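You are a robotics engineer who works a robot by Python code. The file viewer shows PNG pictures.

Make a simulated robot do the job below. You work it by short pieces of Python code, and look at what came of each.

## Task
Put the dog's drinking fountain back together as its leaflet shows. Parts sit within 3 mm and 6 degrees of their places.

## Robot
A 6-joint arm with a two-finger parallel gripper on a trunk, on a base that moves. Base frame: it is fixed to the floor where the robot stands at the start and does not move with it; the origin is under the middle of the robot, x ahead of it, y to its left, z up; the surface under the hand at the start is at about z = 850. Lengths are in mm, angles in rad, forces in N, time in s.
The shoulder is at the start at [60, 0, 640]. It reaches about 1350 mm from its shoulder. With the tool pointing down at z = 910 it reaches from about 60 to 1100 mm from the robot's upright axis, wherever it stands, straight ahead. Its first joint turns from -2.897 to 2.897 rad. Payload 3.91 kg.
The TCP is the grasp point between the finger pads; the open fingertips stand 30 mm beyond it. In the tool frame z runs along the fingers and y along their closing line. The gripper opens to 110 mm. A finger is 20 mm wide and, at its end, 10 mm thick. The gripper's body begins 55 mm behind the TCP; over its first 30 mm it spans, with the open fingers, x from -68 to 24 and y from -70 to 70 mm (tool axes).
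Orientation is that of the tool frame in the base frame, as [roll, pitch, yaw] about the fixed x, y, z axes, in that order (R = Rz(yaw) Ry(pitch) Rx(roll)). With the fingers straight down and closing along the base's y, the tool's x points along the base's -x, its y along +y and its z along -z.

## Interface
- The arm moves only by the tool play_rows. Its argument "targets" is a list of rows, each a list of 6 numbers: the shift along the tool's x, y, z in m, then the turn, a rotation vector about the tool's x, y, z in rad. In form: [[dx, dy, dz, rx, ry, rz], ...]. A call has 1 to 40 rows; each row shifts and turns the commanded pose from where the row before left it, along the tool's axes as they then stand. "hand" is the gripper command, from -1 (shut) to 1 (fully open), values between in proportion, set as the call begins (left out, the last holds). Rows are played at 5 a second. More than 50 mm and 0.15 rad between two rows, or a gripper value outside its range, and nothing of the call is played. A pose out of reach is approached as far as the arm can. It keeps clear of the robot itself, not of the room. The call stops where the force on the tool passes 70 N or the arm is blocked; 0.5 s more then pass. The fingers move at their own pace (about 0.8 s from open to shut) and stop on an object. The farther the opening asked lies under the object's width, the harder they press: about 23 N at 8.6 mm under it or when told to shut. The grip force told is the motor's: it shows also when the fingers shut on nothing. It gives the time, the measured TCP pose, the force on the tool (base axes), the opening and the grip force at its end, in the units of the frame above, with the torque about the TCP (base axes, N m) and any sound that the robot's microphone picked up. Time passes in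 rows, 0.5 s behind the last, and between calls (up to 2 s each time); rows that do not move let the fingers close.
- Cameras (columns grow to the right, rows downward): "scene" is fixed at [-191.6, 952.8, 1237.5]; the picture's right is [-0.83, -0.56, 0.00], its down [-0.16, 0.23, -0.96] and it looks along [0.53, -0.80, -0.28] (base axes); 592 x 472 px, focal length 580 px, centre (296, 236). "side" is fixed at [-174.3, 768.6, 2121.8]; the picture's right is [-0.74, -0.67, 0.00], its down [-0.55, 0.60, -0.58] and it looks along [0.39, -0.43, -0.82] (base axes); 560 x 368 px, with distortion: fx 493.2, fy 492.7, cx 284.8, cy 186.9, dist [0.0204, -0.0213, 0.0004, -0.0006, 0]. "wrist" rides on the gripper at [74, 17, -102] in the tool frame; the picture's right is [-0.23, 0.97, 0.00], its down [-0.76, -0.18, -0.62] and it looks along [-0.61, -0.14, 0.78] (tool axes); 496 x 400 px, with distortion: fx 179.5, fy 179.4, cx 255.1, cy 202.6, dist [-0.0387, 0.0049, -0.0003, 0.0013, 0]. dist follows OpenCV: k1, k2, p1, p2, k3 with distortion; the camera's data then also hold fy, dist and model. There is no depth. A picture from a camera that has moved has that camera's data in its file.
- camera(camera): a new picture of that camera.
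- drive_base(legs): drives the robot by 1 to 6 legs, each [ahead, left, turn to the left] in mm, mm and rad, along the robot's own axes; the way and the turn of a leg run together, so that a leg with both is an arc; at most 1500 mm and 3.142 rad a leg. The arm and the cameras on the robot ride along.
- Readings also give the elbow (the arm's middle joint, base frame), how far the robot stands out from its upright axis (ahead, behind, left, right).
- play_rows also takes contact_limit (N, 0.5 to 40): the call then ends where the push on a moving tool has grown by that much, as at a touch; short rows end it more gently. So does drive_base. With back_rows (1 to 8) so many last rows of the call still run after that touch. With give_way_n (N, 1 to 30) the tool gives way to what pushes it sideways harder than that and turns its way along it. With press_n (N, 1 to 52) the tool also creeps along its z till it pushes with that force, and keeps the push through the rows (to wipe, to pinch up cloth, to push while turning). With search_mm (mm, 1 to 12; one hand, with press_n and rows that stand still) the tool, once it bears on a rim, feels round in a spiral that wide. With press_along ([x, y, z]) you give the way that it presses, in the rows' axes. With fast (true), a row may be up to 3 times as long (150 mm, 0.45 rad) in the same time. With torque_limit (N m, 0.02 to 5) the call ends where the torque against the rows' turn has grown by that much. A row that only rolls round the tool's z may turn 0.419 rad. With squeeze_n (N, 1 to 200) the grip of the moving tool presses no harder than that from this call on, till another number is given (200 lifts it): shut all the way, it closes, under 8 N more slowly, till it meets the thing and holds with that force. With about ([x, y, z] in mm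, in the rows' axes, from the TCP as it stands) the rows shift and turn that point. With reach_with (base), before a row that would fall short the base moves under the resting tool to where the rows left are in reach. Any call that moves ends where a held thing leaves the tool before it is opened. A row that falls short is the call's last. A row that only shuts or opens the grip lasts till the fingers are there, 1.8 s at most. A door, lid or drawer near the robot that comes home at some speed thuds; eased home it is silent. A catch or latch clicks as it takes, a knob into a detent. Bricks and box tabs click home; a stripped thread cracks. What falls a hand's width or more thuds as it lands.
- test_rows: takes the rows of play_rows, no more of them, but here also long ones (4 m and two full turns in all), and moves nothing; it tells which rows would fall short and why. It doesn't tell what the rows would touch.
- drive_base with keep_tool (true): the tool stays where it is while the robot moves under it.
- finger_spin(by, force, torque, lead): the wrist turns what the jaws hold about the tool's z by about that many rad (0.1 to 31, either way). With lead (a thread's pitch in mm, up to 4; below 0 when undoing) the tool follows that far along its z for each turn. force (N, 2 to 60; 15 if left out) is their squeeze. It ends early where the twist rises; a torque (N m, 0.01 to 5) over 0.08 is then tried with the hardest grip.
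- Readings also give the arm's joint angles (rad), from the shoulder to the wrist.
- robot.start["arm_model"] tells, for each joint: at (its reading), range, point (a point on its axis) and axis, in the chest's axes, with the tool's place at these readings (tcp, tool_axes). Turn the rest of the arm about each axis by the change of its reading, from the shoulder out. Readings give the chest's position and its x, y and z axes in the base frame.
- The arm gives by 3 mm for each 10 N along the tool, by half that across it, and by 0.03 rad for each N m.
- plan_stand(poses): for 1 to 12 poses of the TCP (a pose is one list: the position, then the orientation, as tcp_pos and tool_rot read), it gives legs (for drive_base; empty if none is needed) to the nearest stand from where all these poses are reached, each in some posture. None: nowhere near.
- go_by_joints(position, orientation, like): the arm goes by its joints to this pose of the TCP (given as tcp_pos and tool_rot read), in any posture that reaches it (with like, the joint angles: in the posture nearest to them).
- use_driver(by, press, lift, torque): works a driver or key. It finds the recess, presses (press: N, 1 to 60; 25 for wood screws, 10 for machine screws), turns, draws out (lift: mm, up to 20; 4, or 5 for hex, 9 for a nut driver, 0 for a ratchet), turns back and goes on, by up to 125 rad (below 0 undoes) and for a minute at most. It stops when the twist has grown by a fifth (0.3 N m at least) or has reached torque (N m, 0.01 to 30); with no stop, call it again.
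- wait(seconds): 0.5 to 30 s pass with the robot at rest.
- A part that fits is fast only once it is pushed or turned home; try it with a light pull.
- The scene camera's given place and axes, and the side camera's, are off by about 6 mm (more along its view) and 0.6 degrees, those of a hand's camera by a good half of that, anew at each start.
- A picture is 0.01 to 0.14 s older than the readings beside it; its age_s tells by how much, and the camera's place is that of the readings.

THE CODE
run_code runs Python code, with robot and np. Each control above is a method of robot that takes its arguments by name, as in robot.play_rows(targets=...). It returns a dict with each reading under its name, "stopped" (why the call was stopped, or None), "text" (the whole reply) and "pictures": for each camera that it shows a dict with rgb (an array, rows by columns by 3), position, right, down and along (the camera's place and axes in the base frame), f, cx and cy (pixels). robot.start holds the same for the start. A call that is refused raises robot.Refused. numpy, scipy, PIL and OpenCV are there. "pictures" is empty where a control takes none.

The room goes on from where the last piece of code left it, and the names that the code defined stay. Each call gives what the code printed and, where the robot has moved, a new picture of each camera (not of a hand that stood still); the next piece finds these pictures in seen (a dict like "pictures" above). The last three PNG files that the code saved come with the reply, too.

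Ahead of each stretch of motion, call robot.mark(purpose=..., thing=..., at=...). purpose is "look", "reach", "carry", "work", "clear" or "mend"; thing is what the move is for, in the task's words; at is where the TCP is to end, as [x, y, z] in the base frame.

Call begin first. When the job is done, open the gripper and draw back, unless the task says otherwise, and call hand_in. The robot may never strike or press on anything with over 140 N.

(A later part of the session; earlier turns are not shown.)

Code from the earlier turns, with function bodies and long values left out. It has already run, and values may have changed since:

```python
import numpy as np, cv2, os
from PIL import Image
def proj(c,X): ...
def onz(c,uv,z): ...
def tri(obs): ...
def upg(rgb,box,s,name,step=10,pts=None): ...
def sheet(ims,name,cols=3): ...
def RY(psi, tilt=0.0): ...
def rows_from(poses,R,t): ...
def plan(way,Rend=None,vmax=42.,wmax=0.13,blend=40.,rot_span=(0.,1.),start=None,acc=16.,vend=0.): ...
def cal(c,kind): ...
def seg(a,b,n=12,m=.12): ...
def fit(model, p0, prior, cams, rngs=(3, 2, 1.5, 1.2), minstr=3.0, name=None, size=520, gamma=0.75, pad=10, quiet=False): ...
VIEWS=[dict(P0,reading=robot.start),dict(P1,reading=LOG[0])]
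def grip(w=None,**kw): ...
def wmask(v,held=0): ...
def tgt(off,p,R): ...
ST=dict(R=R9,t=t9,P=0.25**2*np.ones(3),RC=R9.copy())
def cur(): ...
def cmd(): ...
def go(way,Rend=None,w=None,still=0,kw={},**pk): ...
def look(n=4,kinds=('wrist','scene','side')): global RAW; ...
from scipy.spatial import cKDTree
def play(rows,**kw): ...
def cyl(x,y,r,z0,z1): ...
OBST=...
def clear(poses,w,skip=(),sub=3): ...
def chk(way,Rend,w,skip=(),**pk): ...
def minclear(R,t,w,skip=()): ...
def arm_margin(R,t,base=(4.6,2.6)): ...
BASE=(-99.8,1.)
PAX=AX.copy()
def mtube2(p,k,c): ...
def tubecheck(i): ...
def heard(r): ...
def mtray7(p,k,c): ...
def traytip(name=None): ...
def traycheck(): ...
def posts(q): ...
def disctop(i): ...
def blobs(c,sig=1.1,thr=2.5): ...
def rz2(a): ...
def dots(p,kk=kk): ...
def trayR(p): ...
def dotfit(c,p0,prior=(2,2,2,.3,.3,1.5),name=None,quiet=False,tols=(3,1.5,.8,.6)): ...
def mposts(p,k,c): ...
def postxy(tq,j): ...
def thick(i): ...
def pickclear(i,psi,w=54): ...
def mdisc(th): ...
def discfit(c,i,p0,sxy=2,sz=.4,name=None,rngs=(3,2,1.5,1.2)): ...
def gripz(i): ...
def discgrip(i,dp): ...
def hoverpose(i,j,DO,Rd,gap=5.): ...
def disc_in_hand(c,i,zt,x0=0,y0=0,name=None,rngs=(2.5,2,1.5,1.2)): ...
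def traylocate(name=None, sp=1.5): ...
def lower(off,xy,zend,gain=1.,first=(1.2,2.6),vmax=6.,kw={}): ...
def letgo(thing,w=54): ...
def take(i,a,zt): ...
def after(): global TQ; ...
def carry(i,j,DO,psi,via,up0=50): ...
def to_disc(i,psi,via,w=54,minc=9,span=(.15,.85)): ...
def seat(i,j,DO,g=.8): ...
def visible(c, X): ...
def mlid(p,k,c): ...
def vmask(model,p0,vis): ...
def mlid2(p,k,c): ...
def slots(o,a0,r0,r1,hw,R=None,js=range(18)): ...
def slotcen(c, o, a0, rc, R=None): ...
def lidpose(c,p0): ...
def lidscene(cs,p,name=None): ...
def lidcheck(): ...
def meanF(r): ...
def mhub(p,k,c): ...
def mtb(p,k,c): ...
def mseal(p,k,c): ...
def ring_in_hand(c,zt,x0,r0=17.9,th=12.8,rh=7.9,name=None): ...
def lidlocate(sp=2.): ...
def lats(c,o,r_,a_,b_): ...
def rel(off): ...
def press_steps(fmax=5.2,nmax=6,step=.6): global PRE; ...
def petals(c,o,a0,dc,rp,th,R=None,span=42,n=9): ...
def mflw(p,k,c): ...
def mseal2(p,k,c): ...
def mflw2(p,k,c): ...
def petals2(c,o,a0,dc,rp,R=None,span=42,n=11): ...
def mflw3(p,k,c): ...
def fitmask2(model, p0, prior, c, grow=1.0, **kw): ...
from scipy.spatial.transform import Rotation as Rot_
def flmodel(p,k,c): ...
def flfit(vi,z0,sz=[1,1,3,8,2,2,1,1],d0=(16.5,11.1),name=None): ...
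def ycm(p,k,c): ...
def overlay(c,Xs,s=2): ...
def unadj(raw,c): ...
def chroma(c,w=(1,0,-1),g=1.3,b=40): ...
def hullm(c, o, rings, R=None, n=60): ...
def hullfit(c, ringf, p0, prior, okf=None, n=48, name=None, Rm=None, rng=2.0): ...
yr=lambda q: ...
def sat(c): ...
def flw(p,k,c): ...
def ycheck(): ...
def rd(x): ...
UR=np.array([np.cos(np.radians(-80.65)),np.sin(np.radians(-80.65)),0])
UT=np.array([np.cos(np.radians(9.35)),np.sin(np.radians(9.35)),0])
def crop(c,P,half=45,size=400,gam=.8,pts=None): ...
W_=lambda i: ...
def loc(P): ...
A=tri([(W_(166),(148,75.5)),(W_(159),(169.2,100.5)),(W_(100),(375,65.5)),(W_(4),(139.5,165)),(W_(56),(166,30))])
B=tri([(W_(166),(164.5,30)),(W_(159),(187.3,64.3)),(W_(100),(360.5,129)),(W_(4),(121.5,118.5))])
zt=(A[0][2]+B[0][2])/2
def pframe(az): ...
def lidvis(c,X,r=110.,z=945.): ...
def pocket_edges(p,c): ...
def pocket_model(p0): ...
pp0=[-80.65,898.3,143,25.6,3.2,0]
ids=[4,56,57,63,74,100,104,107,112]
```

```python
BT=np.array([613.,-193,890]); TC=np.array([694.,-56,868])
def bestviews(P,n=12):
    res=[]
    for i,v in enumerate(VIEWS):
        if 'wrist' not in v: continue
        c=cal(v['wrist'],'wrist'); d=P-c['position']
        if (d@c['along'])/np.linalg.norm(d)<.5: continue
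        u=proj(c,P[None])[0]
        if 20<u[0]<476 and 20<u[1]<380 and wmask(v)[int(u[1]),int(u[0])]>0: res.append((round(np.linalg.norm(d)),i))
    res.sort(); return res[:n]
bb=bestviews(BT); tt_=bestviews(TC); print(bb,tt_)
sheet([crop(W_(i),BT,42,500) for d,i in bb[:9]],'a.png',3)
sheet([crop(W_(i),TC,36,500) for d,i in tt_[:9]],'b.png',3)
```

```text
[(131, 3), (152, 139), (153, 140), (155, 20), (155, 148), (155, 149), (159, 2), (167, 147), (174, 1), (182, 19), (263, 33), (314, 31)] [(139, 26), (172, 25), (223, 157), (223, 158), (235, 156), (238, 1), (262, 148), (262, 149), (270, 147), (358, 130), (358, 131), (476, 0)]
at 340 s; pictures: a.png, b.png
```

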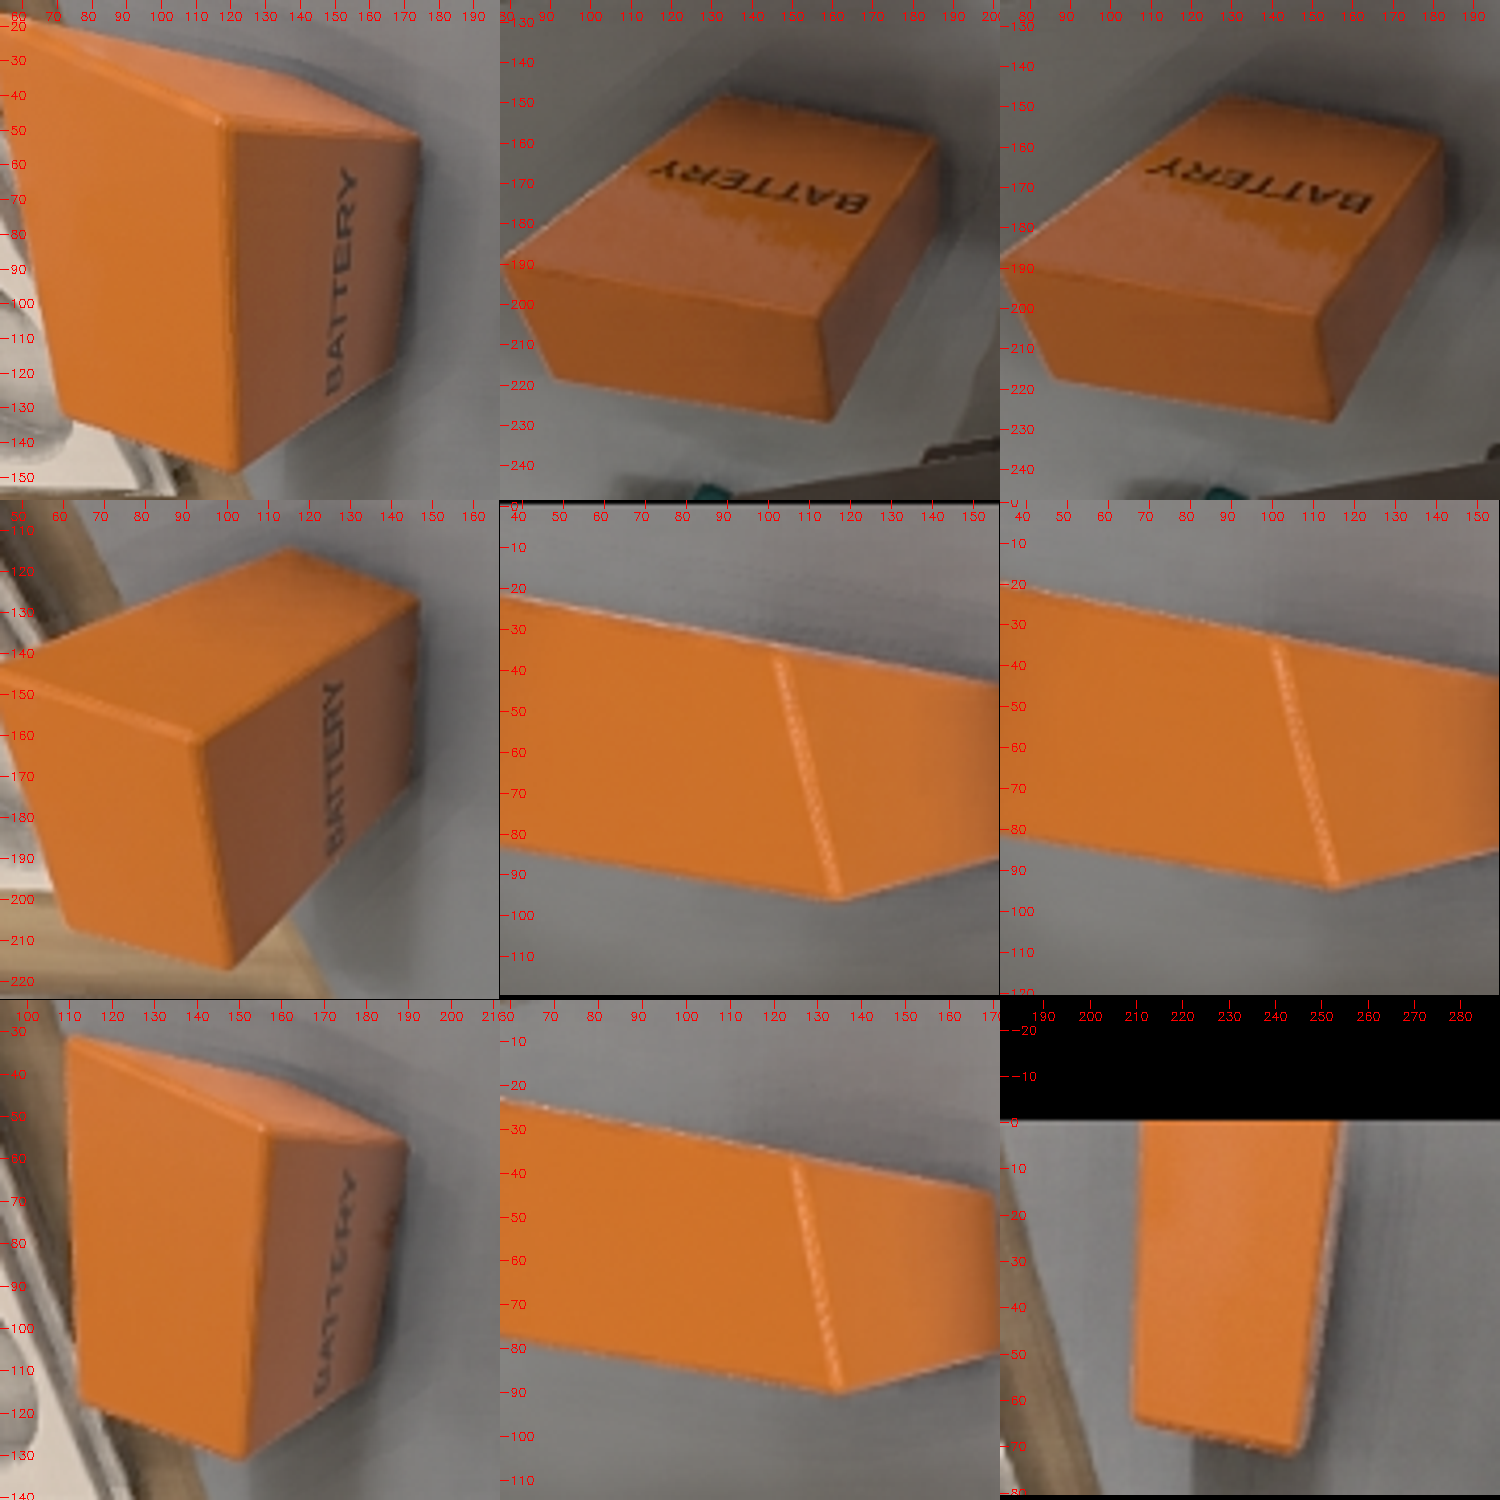

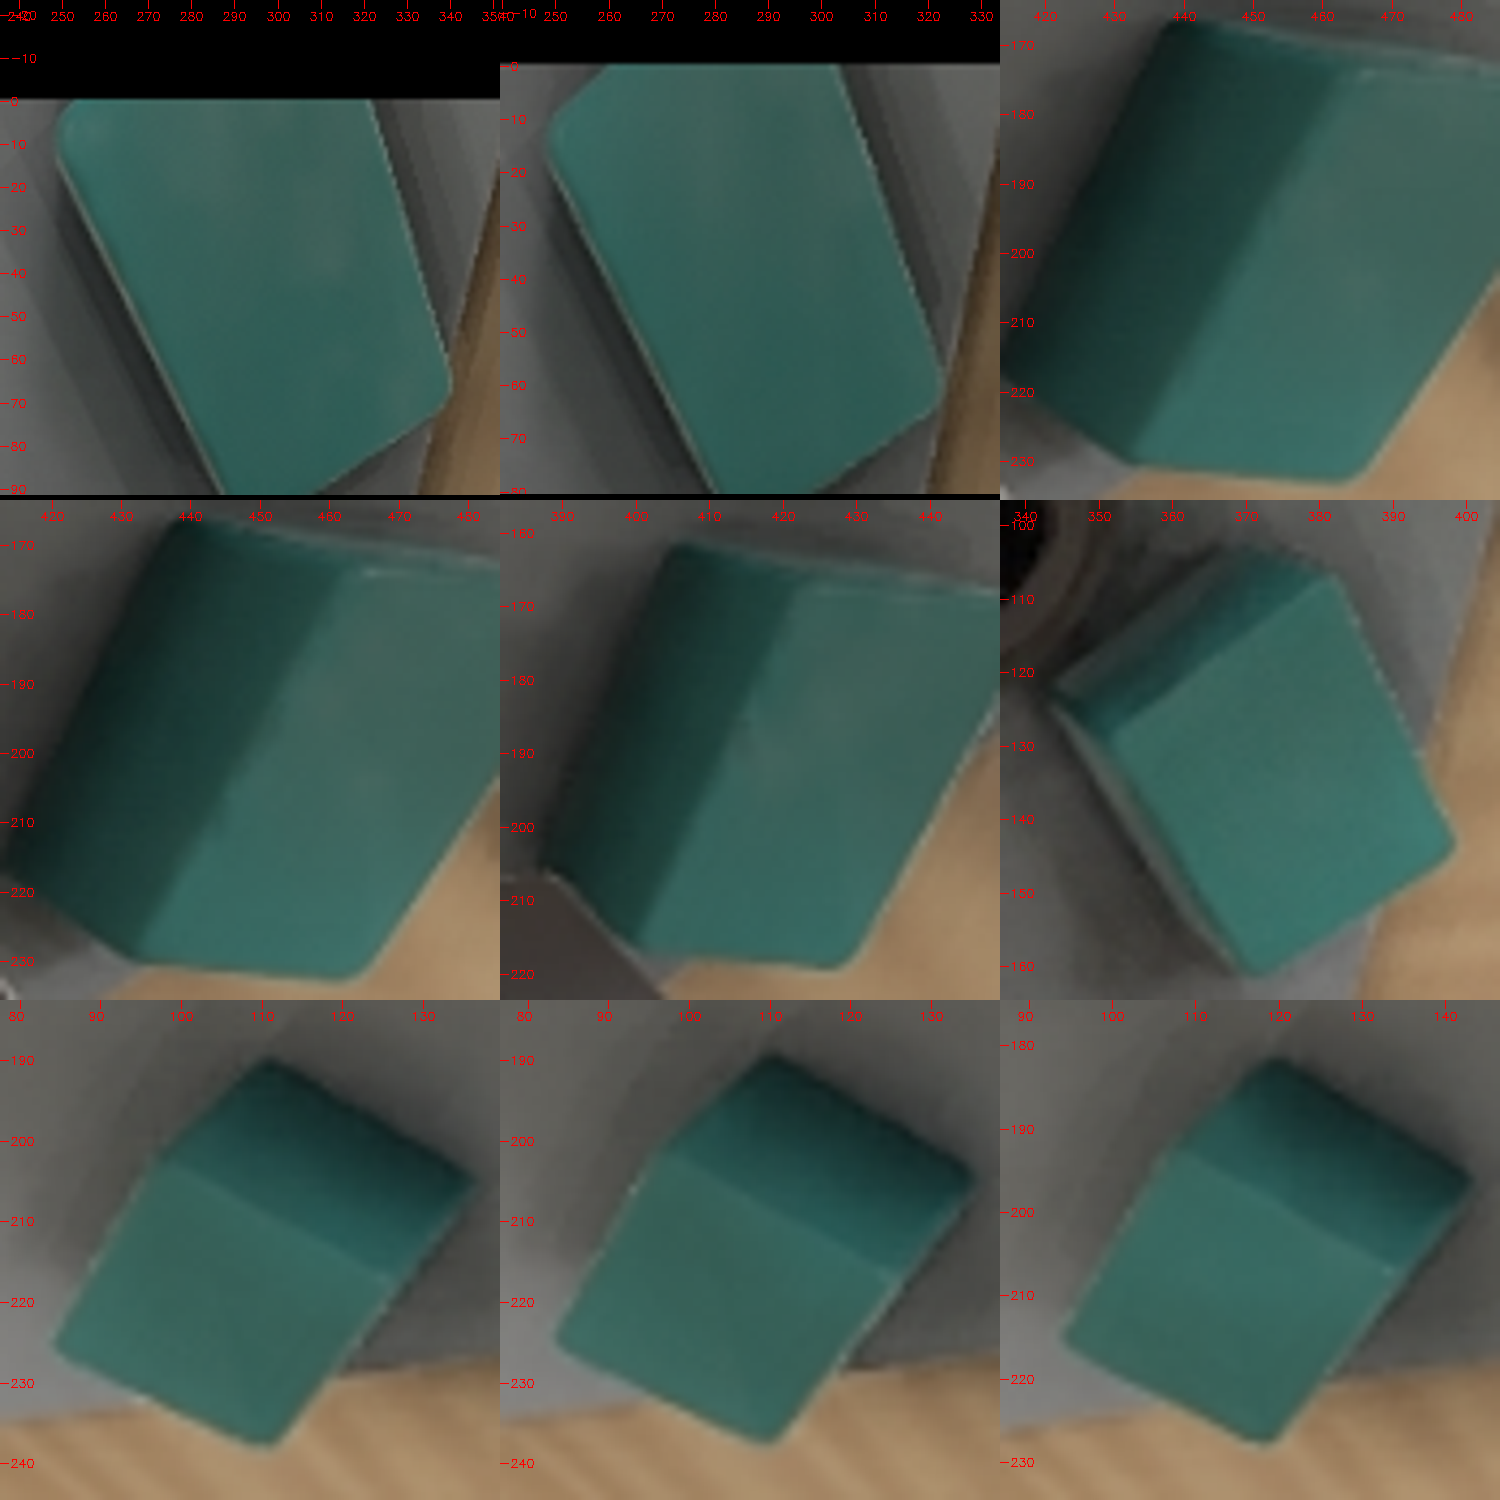

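```python
def boxedges(c,cen,yaw,L,Wd,H,R=None,n=10,outline=True,m=.15):
    # cen: centre of the bottom face
    Rb=(np.eye(3) if R is None else R)@Rot_.from_euler('z',yaw,degrees=True).as_matrix(); h=np.array([L/2,Wd/2,H/2]); C=np.array(cen,float)+Rb[:,2]*H/2
    v=Rb.T@(c['position']-C); E=[]
    for ax in range(3):
        i,j=[k for k in range(3) if k!=ax]
        for si in (1,-1):
            for sj in (1,-1):
                fi=si*v[i]>h[i]; fj=sj*v[j]>h[j]
                if (fi!=fj) or (not outline and fi and fj):
                    a=np.zeros(3); a[i]=si*h[i]; a[j]=sj*h[j]; b=a.copy(); a[ax]=-h[ax]; b[ax]=h[ax]
                    E.append((ax,si,sj))
    return E
def boxmodel(p0,vis=None,R=None,okf=None,n=10):
    cache={}
    def geo(p,E):
        Rb=(np.eye(3) if R is None else R)@Rot_.from_euler('z',p[3],degrees=True).as_matrix(); h=np.array(p[4:7])/2; C=np.array(p[:3],float)+Rb[:,2]*h[2]; out=[]
        for ax,si,sj in E:
            i,j=[k for k in range(3) if k!=ax]; a=np.zeros(3); a[i]=si*h[i]; a[j]=sj*h[j]; b=a.copy(); a[ax]=-h[ax]; b[ax]=h[ax]
            out.append(seg(C+Rb@a,C+Rb@b,n,.15))
        return out
    def m(p,k,c):
        if k not in cache:
            E=boxedges(c,p0[:3],*p0[3:7],R=R); oks=[]
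            for X,T in geo(np.array(p0,float),E):
                u=proj(c,X); H_,W2=c['rgb'].shape[:2]; ok=(u[:,0]>4)&(u[:,0]<W2-4)&(u[:,1]>4)&(u[:,1]<H_-4)
                if vis is not None and vis[k] is not None: ok&=wmask(VIEWS[vis[k]])[np.clip(u[:,1],0,399).astype(int),np.clip(u[:,0],0,495).astype(int)]>0
                if okf is not None: ok&=okf(k,c,X,u)
                oks.append(ok)
            cache[k]=(E,oks)
        E,oks=cache[k]
        return [(X[ok],T[ok]) for (X,T),ok in zip(geo(p,E),oks) if ok.any()]
    return m
pB=[613,-193,856.4,12,44,24,61]
ids=[139,20,2,147,19,33]
for it in range(2): pB=fit(boxmodel(pB,ids),pB,[3,3,.3,4,2,2,2],[chroma(W_(i)) for i in ids],rngs=(4,3,2,1.5),name='a.png',size=400)
for i in ids+[148,3]:
    q=fit(boxmodel(pB,[i]),pB,[3,3,.02,4,.02,.02,.02],[chroma(W_(i))],rngs=(4,3,2),quiet=True)
    Rb=Rot_.from_euler('z',pB[3],degrees=True).as_matrix(); print(i,np.round(q[:4],1),'cam in box axes',np.round(Rb.T@(W_(i)['position']-pB[:3])))
pT=[694,-56,856.4,43,49,30,22]
ids=[157,156,1,147,148,25]
tealc=lambda c:chroma(c,(-1,1,0),2.5,60)
for it in range(2): pT=fit(boxmodel(pT,ids),pT,[3,3,.3,4,2,2,2],[tealc(W_(i)) for i in ids],rngs=(4,3,2,1.5),name='b.png',size=400)
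for i in ids:
    q=fit(boxmodel(pT,[i]),pT,[3,3,.02,4,.02,.02,.02],[tealc(W_(i))],rngs=(4,3,2),quiet=True); print(i,np.round(q[:4],1))
print([(i,np.round(Rb.T@(W_(i)['position']-pB[:3])).tolist()) for d,i in bestviews(BT,200) if (Rb.T@(W_(i)['position']-pB[:3]))[1]<-25])
```

```text
fit [611.59, -192.31, 854.71, 6.08, 40.07, 25.02, 64.07] sd [0.07, 0.07, 0.44, 0.27, 0.12, 0.15, 0.45] n 175 med 0.31
fit [611.88, -192.66, 854.12, 5.02, 39.89, 25.44, 64.33] sd [0.06, 0.07, 0.27, 0.33, 0.11, 0.14, 0.28] n 186 med 0.3
139 [ 610.9 -193.5  854.1    1.8] cam in box axes [-85. -67. 142.]
20 [ 612.8 -194.1  854.1  -11.1] cam in box axes [-63.  92. 143.]
2 [ 611.5 -192.   854.1   -0.8] cam in box axes [-16.  67. 179.]
147 [ 610.3 -193.1  854.1   -8. ] cam in box axes [-87.  12. 177.]
19 [ 612.9 -194.   854.1  -10.5] cam in box axes [-63.  92. 179.]
33 [ 613.3 -195.1  854.1   -6.2] cam in box axes [115.  48. 268.]
148 [ 610.  -193.6  854.1  -12. ] cam in box axes [-88.  12. 162.]
3 [ 611.1 -191.7  854.1    3.6] cam in box axes [-16.  67. 147.]
fit [693.93, -54.39, 857.05, 42.52, 52.37, 31.14, 21.36] sd [0.06, 0.08, 0.13, 0.21, 0.15, 0.16, 0.18] n 264 med 0.32
fit [693.93, -54.36, 857.05, 42.45, 52.38, 31.22, 21.3] sd [0.06, 0.08, 0.12, 0.21, 0.15, 0.17, 0.18] n 262 med 0.3
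157 [693.3 -54.1 857.   42.3]
156 [694.4 -54.2 857.   42.8]
1 [696.3 -56.2 857.   43.1]
147 [693.9 -54.6 857.   42.4]
148 [693.8 -53.8 857.   42.1]
25 [694.3 -54.7 857.   43.8]
[(139, [-85.0, -67.0, 142.0]), (140, [-88.0, -66.0, 141.0])]
at 340 s; pictures: a.png, b.png
```

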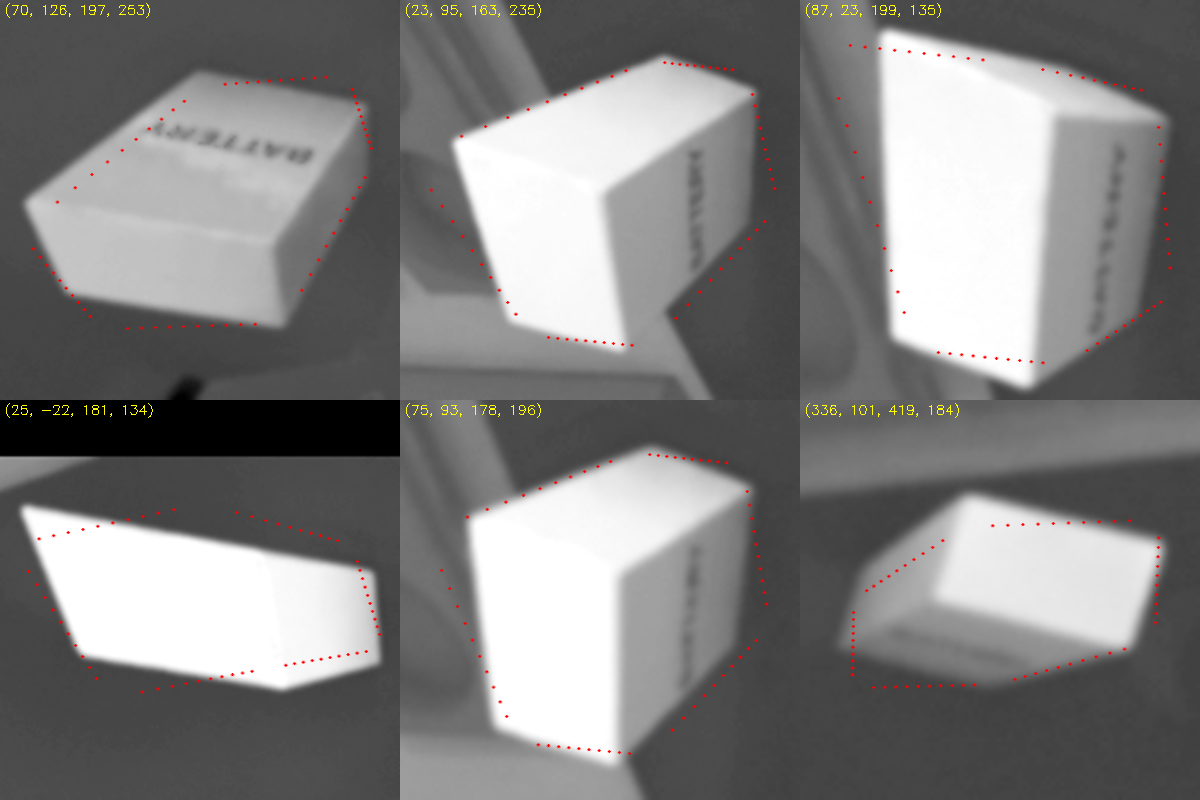

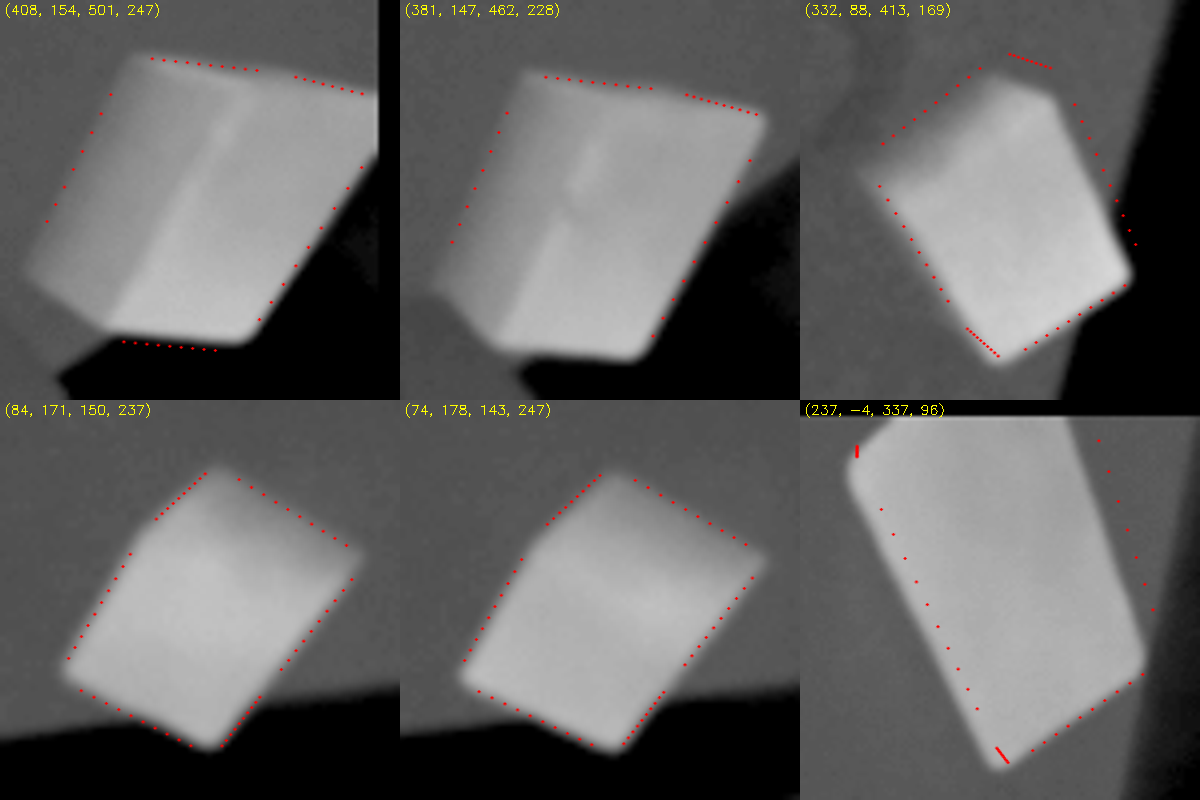

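```python
pB=[612,-193.5,856.4,-12,44,24,61]
ids=[139,20,2,147,19,33]
for it in range(2): pB=fit(boxmodel(pB,ids),pB,[3,3,.1,4,2,2,2],[chroma(W_(i)) for i in ids],rngs=(4,3,2,1.5),name='a.png',size=400)
for i in ids+[148,3,140]:
    q=fit(boxmodel(pB,[i]),pB,[3,3,.02,4,.02,.02,.02],[chroma(W_(i))],rngs=(4,3,2),quiet=True); print(i,np.round(q[:4],1))
for i in (139,20,19):
    q=fit(boxmodel(pB,[i]),pB,[3,3,.02,4,2,2,2],[chroma(W_(i))],rngs=(4,3,2))
for i,uv in ((56,(219,26)),(56,(208,13)),(56,(185,33)),(56,(193,48))): print(loc(onz(W_(i),uv,856)[0]),loc(onz(W_(i),uv,853)[0]))
```

```text
fit [613.49, -193.83, 857.34, -11.63, 43.2, 23.38, 58.66] sd [0.05, 0.04, 0.17, 0.13, 0.1, 0.07, 0.19] n 282 med 0.24
fit [613.49, -193.83, 857.36, -11.64, 43.21, 23.39, 58.64] sd [0.05, 0.04, 0.09, 0.13, 0.1, 0.07, 0.11] n 283 med 0.24
139 [ 612.1 -193.2  857.4  -10.9]
20 [ 613.3 -193.8  857.4  -12.2]
2 [ 613.7 -193.3  857.4  -11.7]
147 [ 610.8 -193.4  857.4  -11.4]
19 [ 613.5 -193.9  857.4  -12.2]
33 [ 613.  -196.   857.4  -10.4]
148 [ 610.9 -192.8  857.4  -11.4]
3 [ 613.8 -193.5  857.4  -11.3]
140 [ 611.5 -193.4  857.4  -11.1]
fit [611.69, -193.43, 857.36, -11.45, 43.07, 23.03, 59.06] sd [0.14, 0.12, 0.02, 0.37, 0.14, 0.19, 0.16] n 67 med 0.1
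fit [613.14, -193.77, 857.36, -11.7, 43.06, 23.0, 58.82] sd [0.11, 0.13, 0.02, 0.34, 0.19, 0.16, 0.15] n 67 med 0.07
fit [613.41, -194.05, 857.36, -11.99, 43.01, 23.01, 58.68] sd [0.14, 0.15, 0.02, 0.4, 0.22, 0.19, 0.26] n 66 med 0.1
[121.03 -21.94 856.  ] [121.57 -21.77 853.  ]
[137.27 -18.32 856.  ] [137.97 -18.11 853.  ]
[139.34  17.57 856.  ] [140.06  18.14 853.  ]
[122.96  19.55 856.  ] [123.52  20.13 853.  ]
at 340 s; pictures: a.png
```

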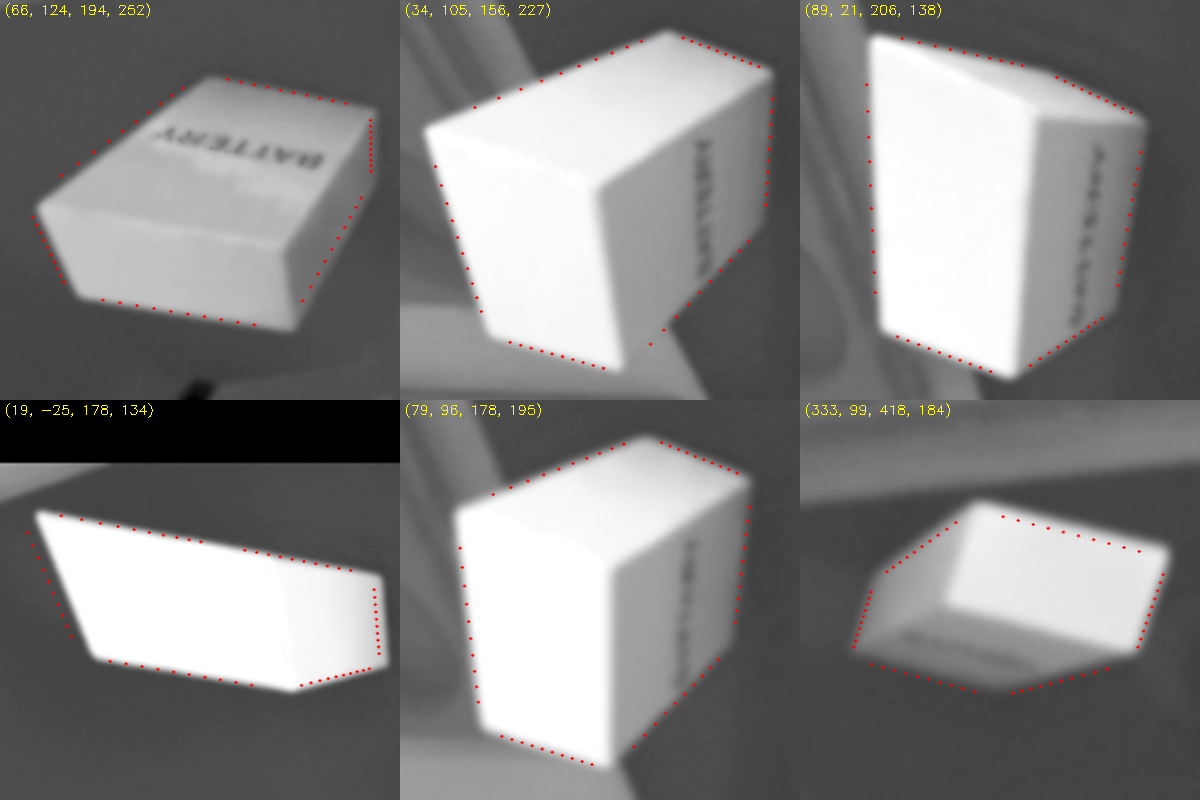

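```python
PAZ=-80.75; UR,UT=pframe(PAZ); PKC=np.r_[PAX[:2],0]+UR*126.9+UT*.3; PKZ=898.2; print(PKC)
OBST['flower']=np.vstack([cyl(PAX[0],PAX[1],28,996,1002),cyl(PAX[0],PAX[1],12,975,1017),cyl(PAX[0],PAX[1],17,940,976),cyl(PAX[0],PAX[1],108,940,946)])
TR={k:cKDTree(v) for k,v in OBST.items()}
for tl in (-12,-15,-18,-20,-25):
    R=RY(PAZ+180,tl); low=10*abs(np.sin(np.radians(tl)))
    tip=PKC+[0,0,913-12+low]; print(tl,'place',minclear(R,tip-R[:,2]*30,44))
    R=RY(132.5,tl); tip=np.array([694,-54.4,859+low]); print('   teal pick',minclear(R,tip-R[:,2]*30,66),arm_margin(R,tip-R[:,2]*30,BASE))
TL=-18; RBP=RY(78.5,TL); low=10*np.sin(np.radians(-TL))
BC=np.array([611.5,-193.4,916.5]); ztip=916.5-12+low
# pad centre line meets the battery's axis 4.5 mm under its top
BOFF=np.array([0,0,30-(912.-ztip)/abs(RBP[2,2])]); TB=tgt(BOFF,np.r_[BC[:2],912.],RBP); print(BOFF,TB)
ST['t'][2]=1045.9
RC,t=cmd(); preB=TB+[0,0,24]
poses=plan([np.array([330,165,1075.]),preB+[-25,25,70],preB],RBP,start=(RC,t+[0,0,16]),rot_span=(.1,.85)); print(len(poses),clear(poses,58))
print(robot.test_rows(targets=rows_from([(RC,t+[0,0,16])]+poses+[(RBP,TB)],RC,t))['text'])
```

```text
[300.16009149  82.30583248   0.        ]
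-12 place {'bowl': (14, 'fing'), 'flower': (11, 'housing'), 'tube': (32, 'housing')}
   teal pick {'leaflet': (70, 'fing'), 'battery': (70, 'body'), 'dinner': (64, 'cam')} (0.331, 81.3)
-15 place {'bowl': (14, 'fing'), 'flower': (16, 'housing'), 'tube': (37, 'housing')}
   teal pick {'leaflet': (70, 'fing'), 'battery': (69, 'body'), 'dinner': (56, 'cam')} (0.347, 77.3)
-18 place {'bowl': (14, 'fing'), 'flower': (21, 'housing'), 'tube': (42, 'housing')}
   teal pick {'leaflet': (70, 'fing'), 'battery': (69, 'body'), 'dinner': (48, 'cam')} (0.363, 73.3)
-20 place {'bowl': (15, 'fing'), 'flower': (22, 'fing'), 'tube': (46, 'housing')}
   teal pick {'leaflet': (70, 'fing'), 'battery': (69, 'body'), 'dinner': (43, 'cam')} (0.374, 70.6)
-25 place {'bowl': (15, 'fing'), 'flower': (24, 'fing'), 'tube': (55, 'housing')}
   teal pick {'leaflet': (70, 'fing'), 'battery': (68, 'body'), 'dinner': (32, 'cam'), 'peg': (74, 'cam')} (0.402, 63.8)
[ 0.          0.         25.36323028] [ 609.93742008 -201.08032566  936.12186543]
16 {'tube': (41, 'fing', [294, 195, 1066]), 'flower': (18, 'fing', [287, 200, 1064]), 'battery': (11, 'fing', [610, -201, 960])}
every row is in reach
at 340 s; pictures: scene, wrist, side
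```

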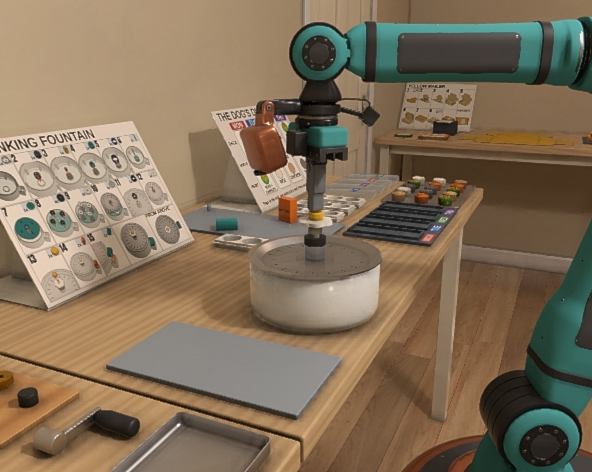

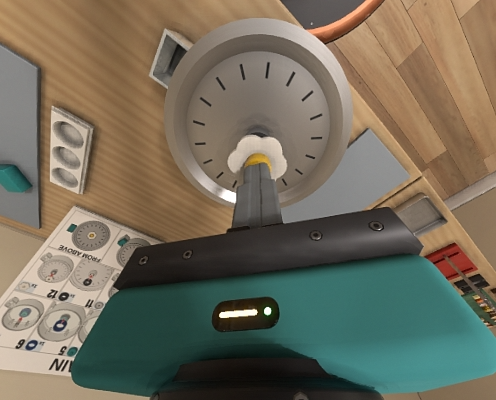

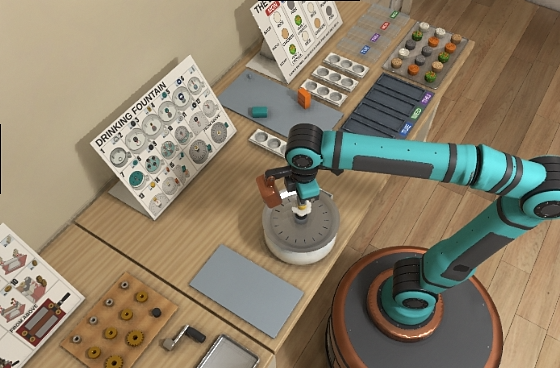

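```python
TL=-20; RBP=RY(78.5,TL); low=10*np.sin(np.radians(-TL)); ztip=916.5-12+low
BOFF=np.array([0,0,30-(912.-ztip)/abs(RBP[2,2])]); TB=tgt(BOFF,np.r_[BC[:2],912.],RBP); preB=TB+[0,0,24]
RC,t=cmd()
robot.mark(purpose='clear',thing='yellow cap',at=[float(t[0]),float(t[1]),float(t[2]+18)])
r=play(rows_from([(RC,t+[0,0,3.5]),(RC,t+[0,0,9]),(RC,t+[0,0,18])],RC,t)); print(heard(r))
robot.mark(purpose='reach',thing='battery',at=[float(x) for x in TB])
r=go([np.array([330,165,1076.]),preB+[-25,25,70],preB],RBP,w=58,rot_span=(.1,.85)); print(heard(r))
cs=look(8)
vi=len(VIEWS)-1
q=fit(boxmodel([611.5,-193.4,857.,-11.5,43.1,23.1,59.],[vi]),[611.5,-193.4,857.,-11.5,43.1,23.1,59.],[3,3,1,3,.05,.05,.3],[chroma(cs[0])],rngs=(4,3,2,1.5),name='a.png',size=700)
```

```text
t 341.0 pos [278.2, 207.1, 1064.5] rot [-3.137, 0.004, -2.094] F [0.3, -0.1, -0.2] M [-0.02, -0.01, -0.02] w 0.0 gf 17.6 stop None
    ["joints allow a turn about the tool's z of: [3.316, -2.443]", 'heard: snap', 'stops so far: 1']
    est [ 278.14  207.32 1064.55] innov [-1.2  0.4  0.7] rot err mrad [ 3.7 -5.3  0.1]
['heard: snap']
t 345.5 pos [610.4, -201.1, 961.6] rot [-3.14, 0.348, -1.775] F [0.3, -0.4, 0.4] M [0.0, 0.01, 0.02] w 58.4 gf 0.0 stop None
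    ["joints allow a turn about the tool's z of: [4.712, -1.047]", 'stops so far: 1']
    est [ 609.34 -201.43  961.27] innov [-0.4  0.6  1.2] rot err mrad [ 1.4 -0.   3.5]
[]
view 167 tool [ 609.34 -201.43  961.27] yaw 78.29 z-axis [ 0.0695  0.3349 -0.9397]
fit [611.44, -194.18, 860.39, -11.49, 43.1, 23.1, 57.4] sd [0.14, 0.33, 0.63, 0.43, 0.05, 0.05, 0.4] n 67 med 0.11
at 345 s; pictures: scene, wrist, side, a.png
```

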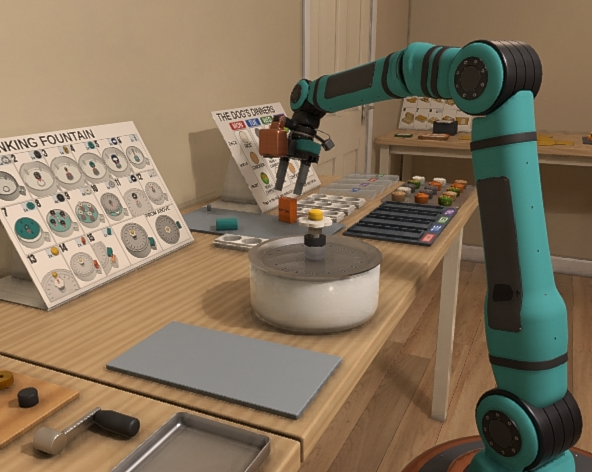

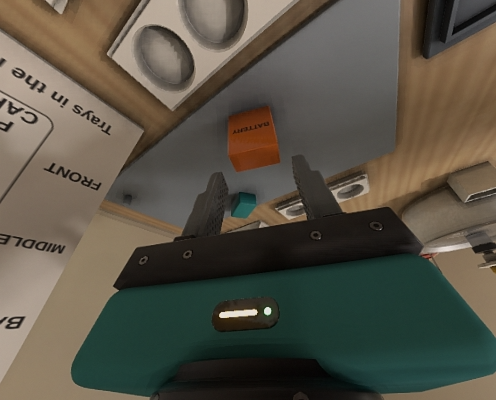

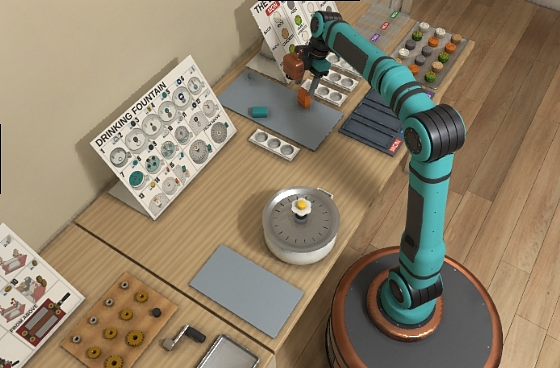

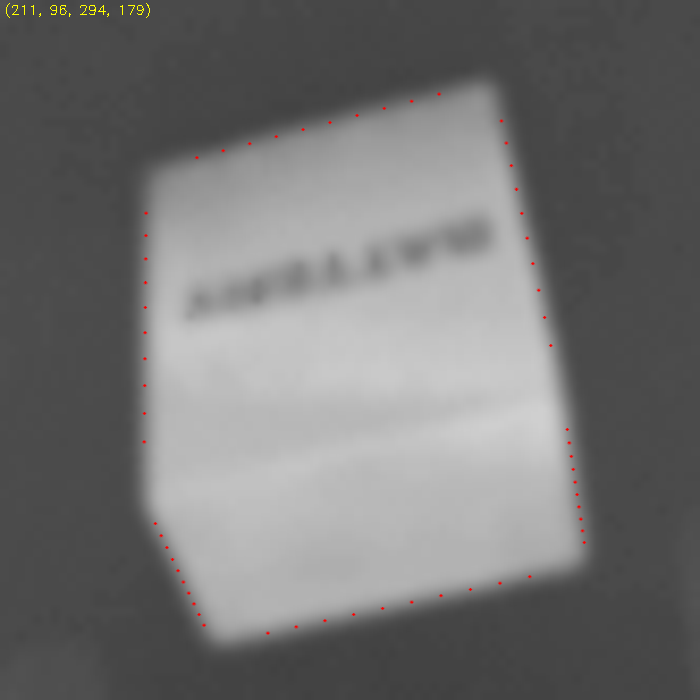

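```python
ims=[]
for i in (165,166,167):
    c=cal(VIEWS[i]['scene'],'scene'); ims.append(upg(c['rgb'],(294,202,336,266),12,None,step=5))
    im=c['rgb'].astype(float); Y=np.clip((im[...,0]+im[...,1])/2-im[...,2]-35,0,None)/(im[...,0]+20)
    S=Y[213:219,303:328].mean(0); S=np.clip(S/np.percentile(S,75),0,1); print(i,'cap centre px',round((S*np.arange(303,328)).sum()/S.sum(),2),'width',round(S.sum(),2))
    V=Y[205:226,312:319].mean(1); print(np.round(V,2))
    print(lats(c,PAX,11,983,991),lats(c,PAX,17,964,972))
Image.fromarray(np.hstack(ims)).save('a.png')
print(proj(c,np.array([[PAX[0],PAX[1],1002.],[PAX[0],PAX[1],1009.],[PAX[0],PAX[1],1016.]])))
```

```text
165 cap centre px 315.74 width 12.98
[0.   0.   0.   0.   0.1  0.25 0.36 0.42 0.4  0.42 0.45 0.43 0.4  0.39 0.33 0.16 0.02 0.   0.   0.   0.  ]
[np.float64(-0.04), np.float64(0.23)] [np.float64(0.49), np.float64(-0.48)]
166 cap centre px 315.83 width 13.14
[0.   0.   0.   0.   0.   0.   0.14 0.38 0.36 0.42 0.46 0.43 0.4  0.38 0.31 0.13 0.01 0.   0.   0.   0.  ]
[np.float64(0.08), np.float64(0.31)] [np.float64(0.52), np.float64(-0.44)]
167 cap centre px 315.66 width 13.0
[0.   0.   0.   0.16 0.28 0.42 0.49 0.48 0.49 0.45 0.46 0.43 0.4  0.38 0.32 0.14 0.02 0.   0.   0.   0.  ]
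[np.float64(-0.03), np.float64(0.57)] [np.float64(0.48), np.float64(-0.46)]
[[314.71726513 218.84952228]
 [314.76351784 214.57039415]
 [314.80997376 210.27246507]]
at 345 s; pictures: a.png
```

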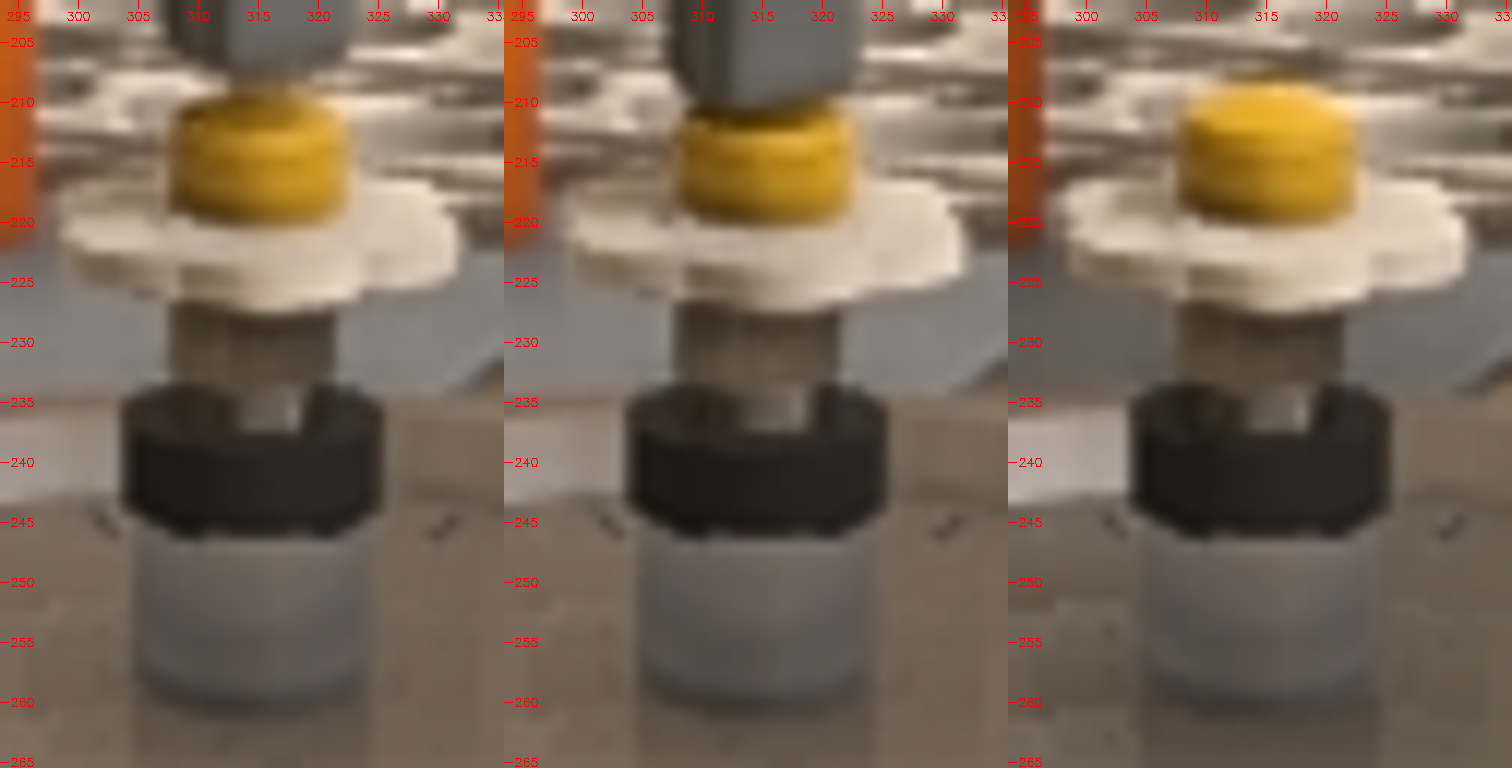

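```python
q=fit(boxmodel([611.5,-193.4,857.,-11.5,43.1,23.1,59.],[vi]),[611.5,-193.4,857.,-11.5,43.1,23.1,59.],[3,3,.05,3,.5,.5,.05],[chroma(cs[0])],rngs=(3,2,1.5))
BC=np.array([q[0],q[1],916.5]); TB=tgt(BOFF,np.r_[BC[:2],912.],RBP); RC,t=cmd(); dd=TB-t; print(dd)
poses=[(RBP,t+dd*[.6,.6,.25]),(RBP,t+dd*[1,1,.6]),(RBP,t+dd*[1,1,.88]),(RBP,TB)]
r=play(rows_from(poses,RC,t)); print(heard(r))
cs=look(8); vi=len(VIEWS)-1
p0=[BC[0],BC[1],857.,-11.5,43.1,23.1,59.]
q=fitmask2(boxmodel(p0),p0,[3,3,.05,3,.5,.5,.05],chroma(cs[0]),rngs=(3,2,1.5),name='a.png',size=700)
R,t=cur(); print('top centre in tool',np.round(R.T@(np.r_[q[:2],912]-t),2),BOFF)
```

```text
fit [612.1, -192.31, 857.0, -11.57, 43.81, 23.15, 58.99] sd [0.07, 0.11, 0.05, 0.47, 0.14, 0.2, 0.05] n 67 med 0.13
[  1.01409998   0.52006307 -25.15806966]
t 346.6 pos [610.7, -201.6, 934.9] rot [-3.14, 0.348, -1.775] F [0.7, 0.1, 0.0] M [-0.01, 0.01, 0.04] w 58.4 gf 0.1 stop None
    ["joints allow a turn about the tool's z of: [4.712, -1.047]", 'stops so far: 1']
    est [ 610.14 -201.17  935.92] innov [-0.3 -0.4 -0.3] rot err mrad [0.8 0.4 3.4]
[]
view 168 tool [ 610.14 -201.17  935.92] yaw 78.3 z-axis [ 0.0689  0.3346 -0.9398]
fit [611.88, -191.91, 857.0, -11.5, 43.74, 23.52, 58.99] sd [0.07, 0.13, 0.05, 0.43, 0.12, 0.24, 0.05] n 67 med 0.11
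top centre in tool [-0.68  0.16 25.7 ] [ 0.          0.         25.65836905]
at 347 s; pictures: scene, wrist, side, a.png
```

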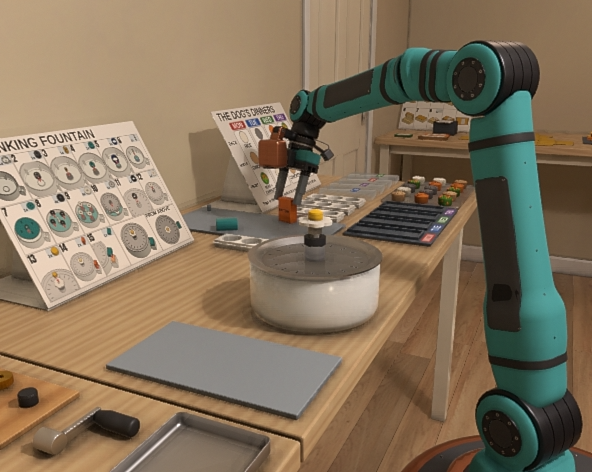

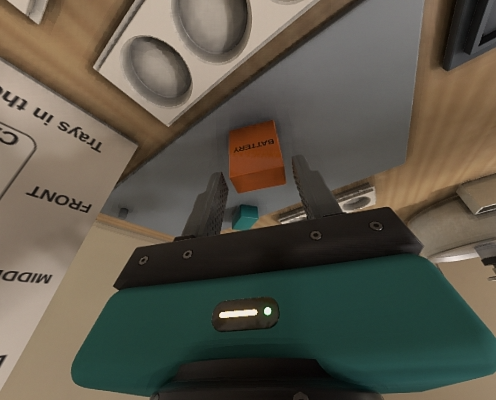

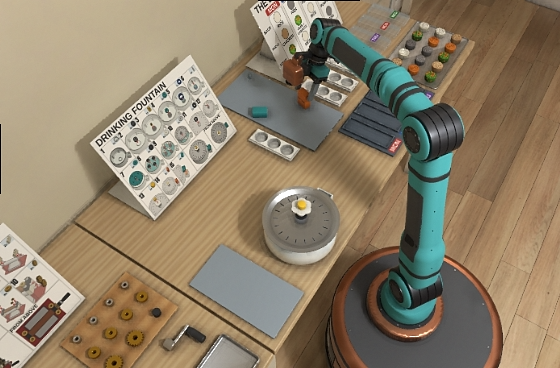

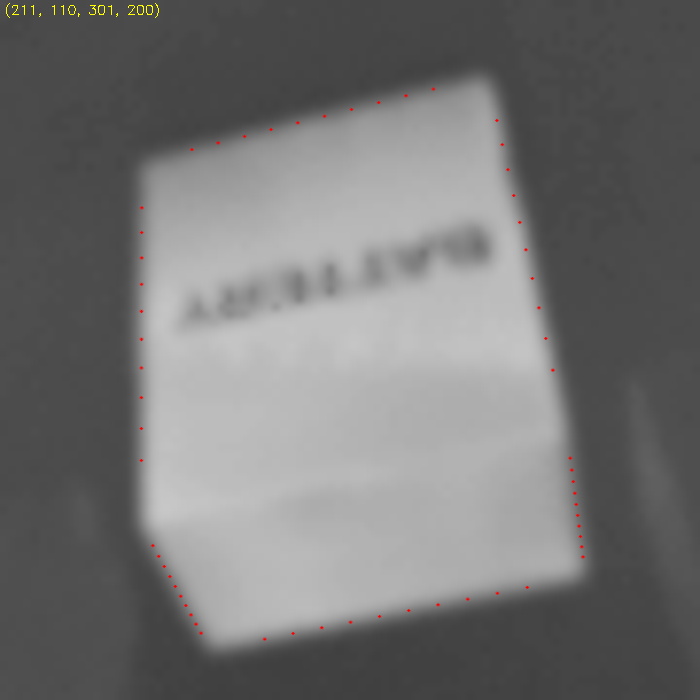

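```python
r=grip(None,squeeze_n=200); print(heard(r))
cs=look(8,kinds=('wrist',)); R,t=cur()
p0=[q[0],q[1],857.,-11.5,43.7,23.4,59.]
q2=fitmask2(boxmodel(p0),p0,[3,3,.05,3,.1,.1,.05],chroma(cs[0]),rngs=(3,2,1.5))
BB=R.T@(np.r_[q2[:2],856.4]-t); BR=R.T@Rot_.from_euler('z',q2[3],degrees=True).as_matrix(); print(BB,np.round(BR,3)); VB0=len(VIEWS)-1
RPL=RY(PAZ+180,TL); hov=tgt(BB,PKC+[-.6,.2,PKZ+11],RPL); print(hov)
RC,t=cmd()
way=[t+[0,0,62],hov+UR*45+UT*40+[0,0,22],hov+UR*6+[0,0,12],hov]
chk(way,RPL,44,skip=('battery',),rot_span=(.15,.8))
robot.mark(purpose='carry',thing='battery',at=[float(x) for x in tgt(BB,PKC+[0,0,854.],RPL)])
r=go(way,RPL,rot_span=(.15,.8)); print(heard(r))
cs=look(8)
```

```text
t 347.6 pos [610.6, -201.7, 935.3] rot [3.141, 0.348, -1.775] F [-0.6, -0.8, 1.0] M [-0.05, -0.01, -0.03] w 43.4 gf 22.2 stop None
    ['mean force: [-0.03, -0.24, 0.79]', "joints allow a turn about the tool's z of: [4.712, -1.047]", 'stops so far: 1']
    est [ 610.04 -201.27  936.04] innov [-0.3 -0.3  0.3] rot err mrad [-0.7  0.5  3.6]
[]
view 169 tool [ 610.04 -201.27  936.04] yaw 78.31 z-axis [ 0.0682  0.3347 -0.9398]
fit [611.78, -192.33, 857.0, -11.76, 43.72, 23.38, 58.99] sd [0.1, 0.11, 0.05, 0.53, 0.09, 0.1, 0.05] n 45 med 0.09
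[18.64721054  0.0148276  77.95967997] [[ 0.001 -0.94  -0.342]
 [-1.    -0.001  0.001]
 [-0.001  0.342 -0.94 ]]
[301.04409573  73.4859491  988.83585761]
14 rows; every row is in reach {'bowl': (25, 'fing', [301, 73, 989]), 'flower': (21, 'fing', [301, 73, 989])}
t 351.4 pos [302.5, 73.7, 987.9] rot [3.141, 0.35, -1.41] F [0.0, -0.5, -1.2] M [0.01, 0.01, 0.02] w 43.4 gf 23.1 stop None
    ["joints allow a turn about the tool's z of: [4.712, -1.222]", 'stops so far: 1']
    est [301.37  73.24 987.88] innov [ 0.3 -0.3 -1. ] rot err mrad [-0.1 -0.3  0.4]
[]
view 170 tool [301.37  73.24 987.88] yaw 99.23 z-axis [-0.0551  0.3378 -0.9396]
at 351 s; pictures: scene, wrist, side
```

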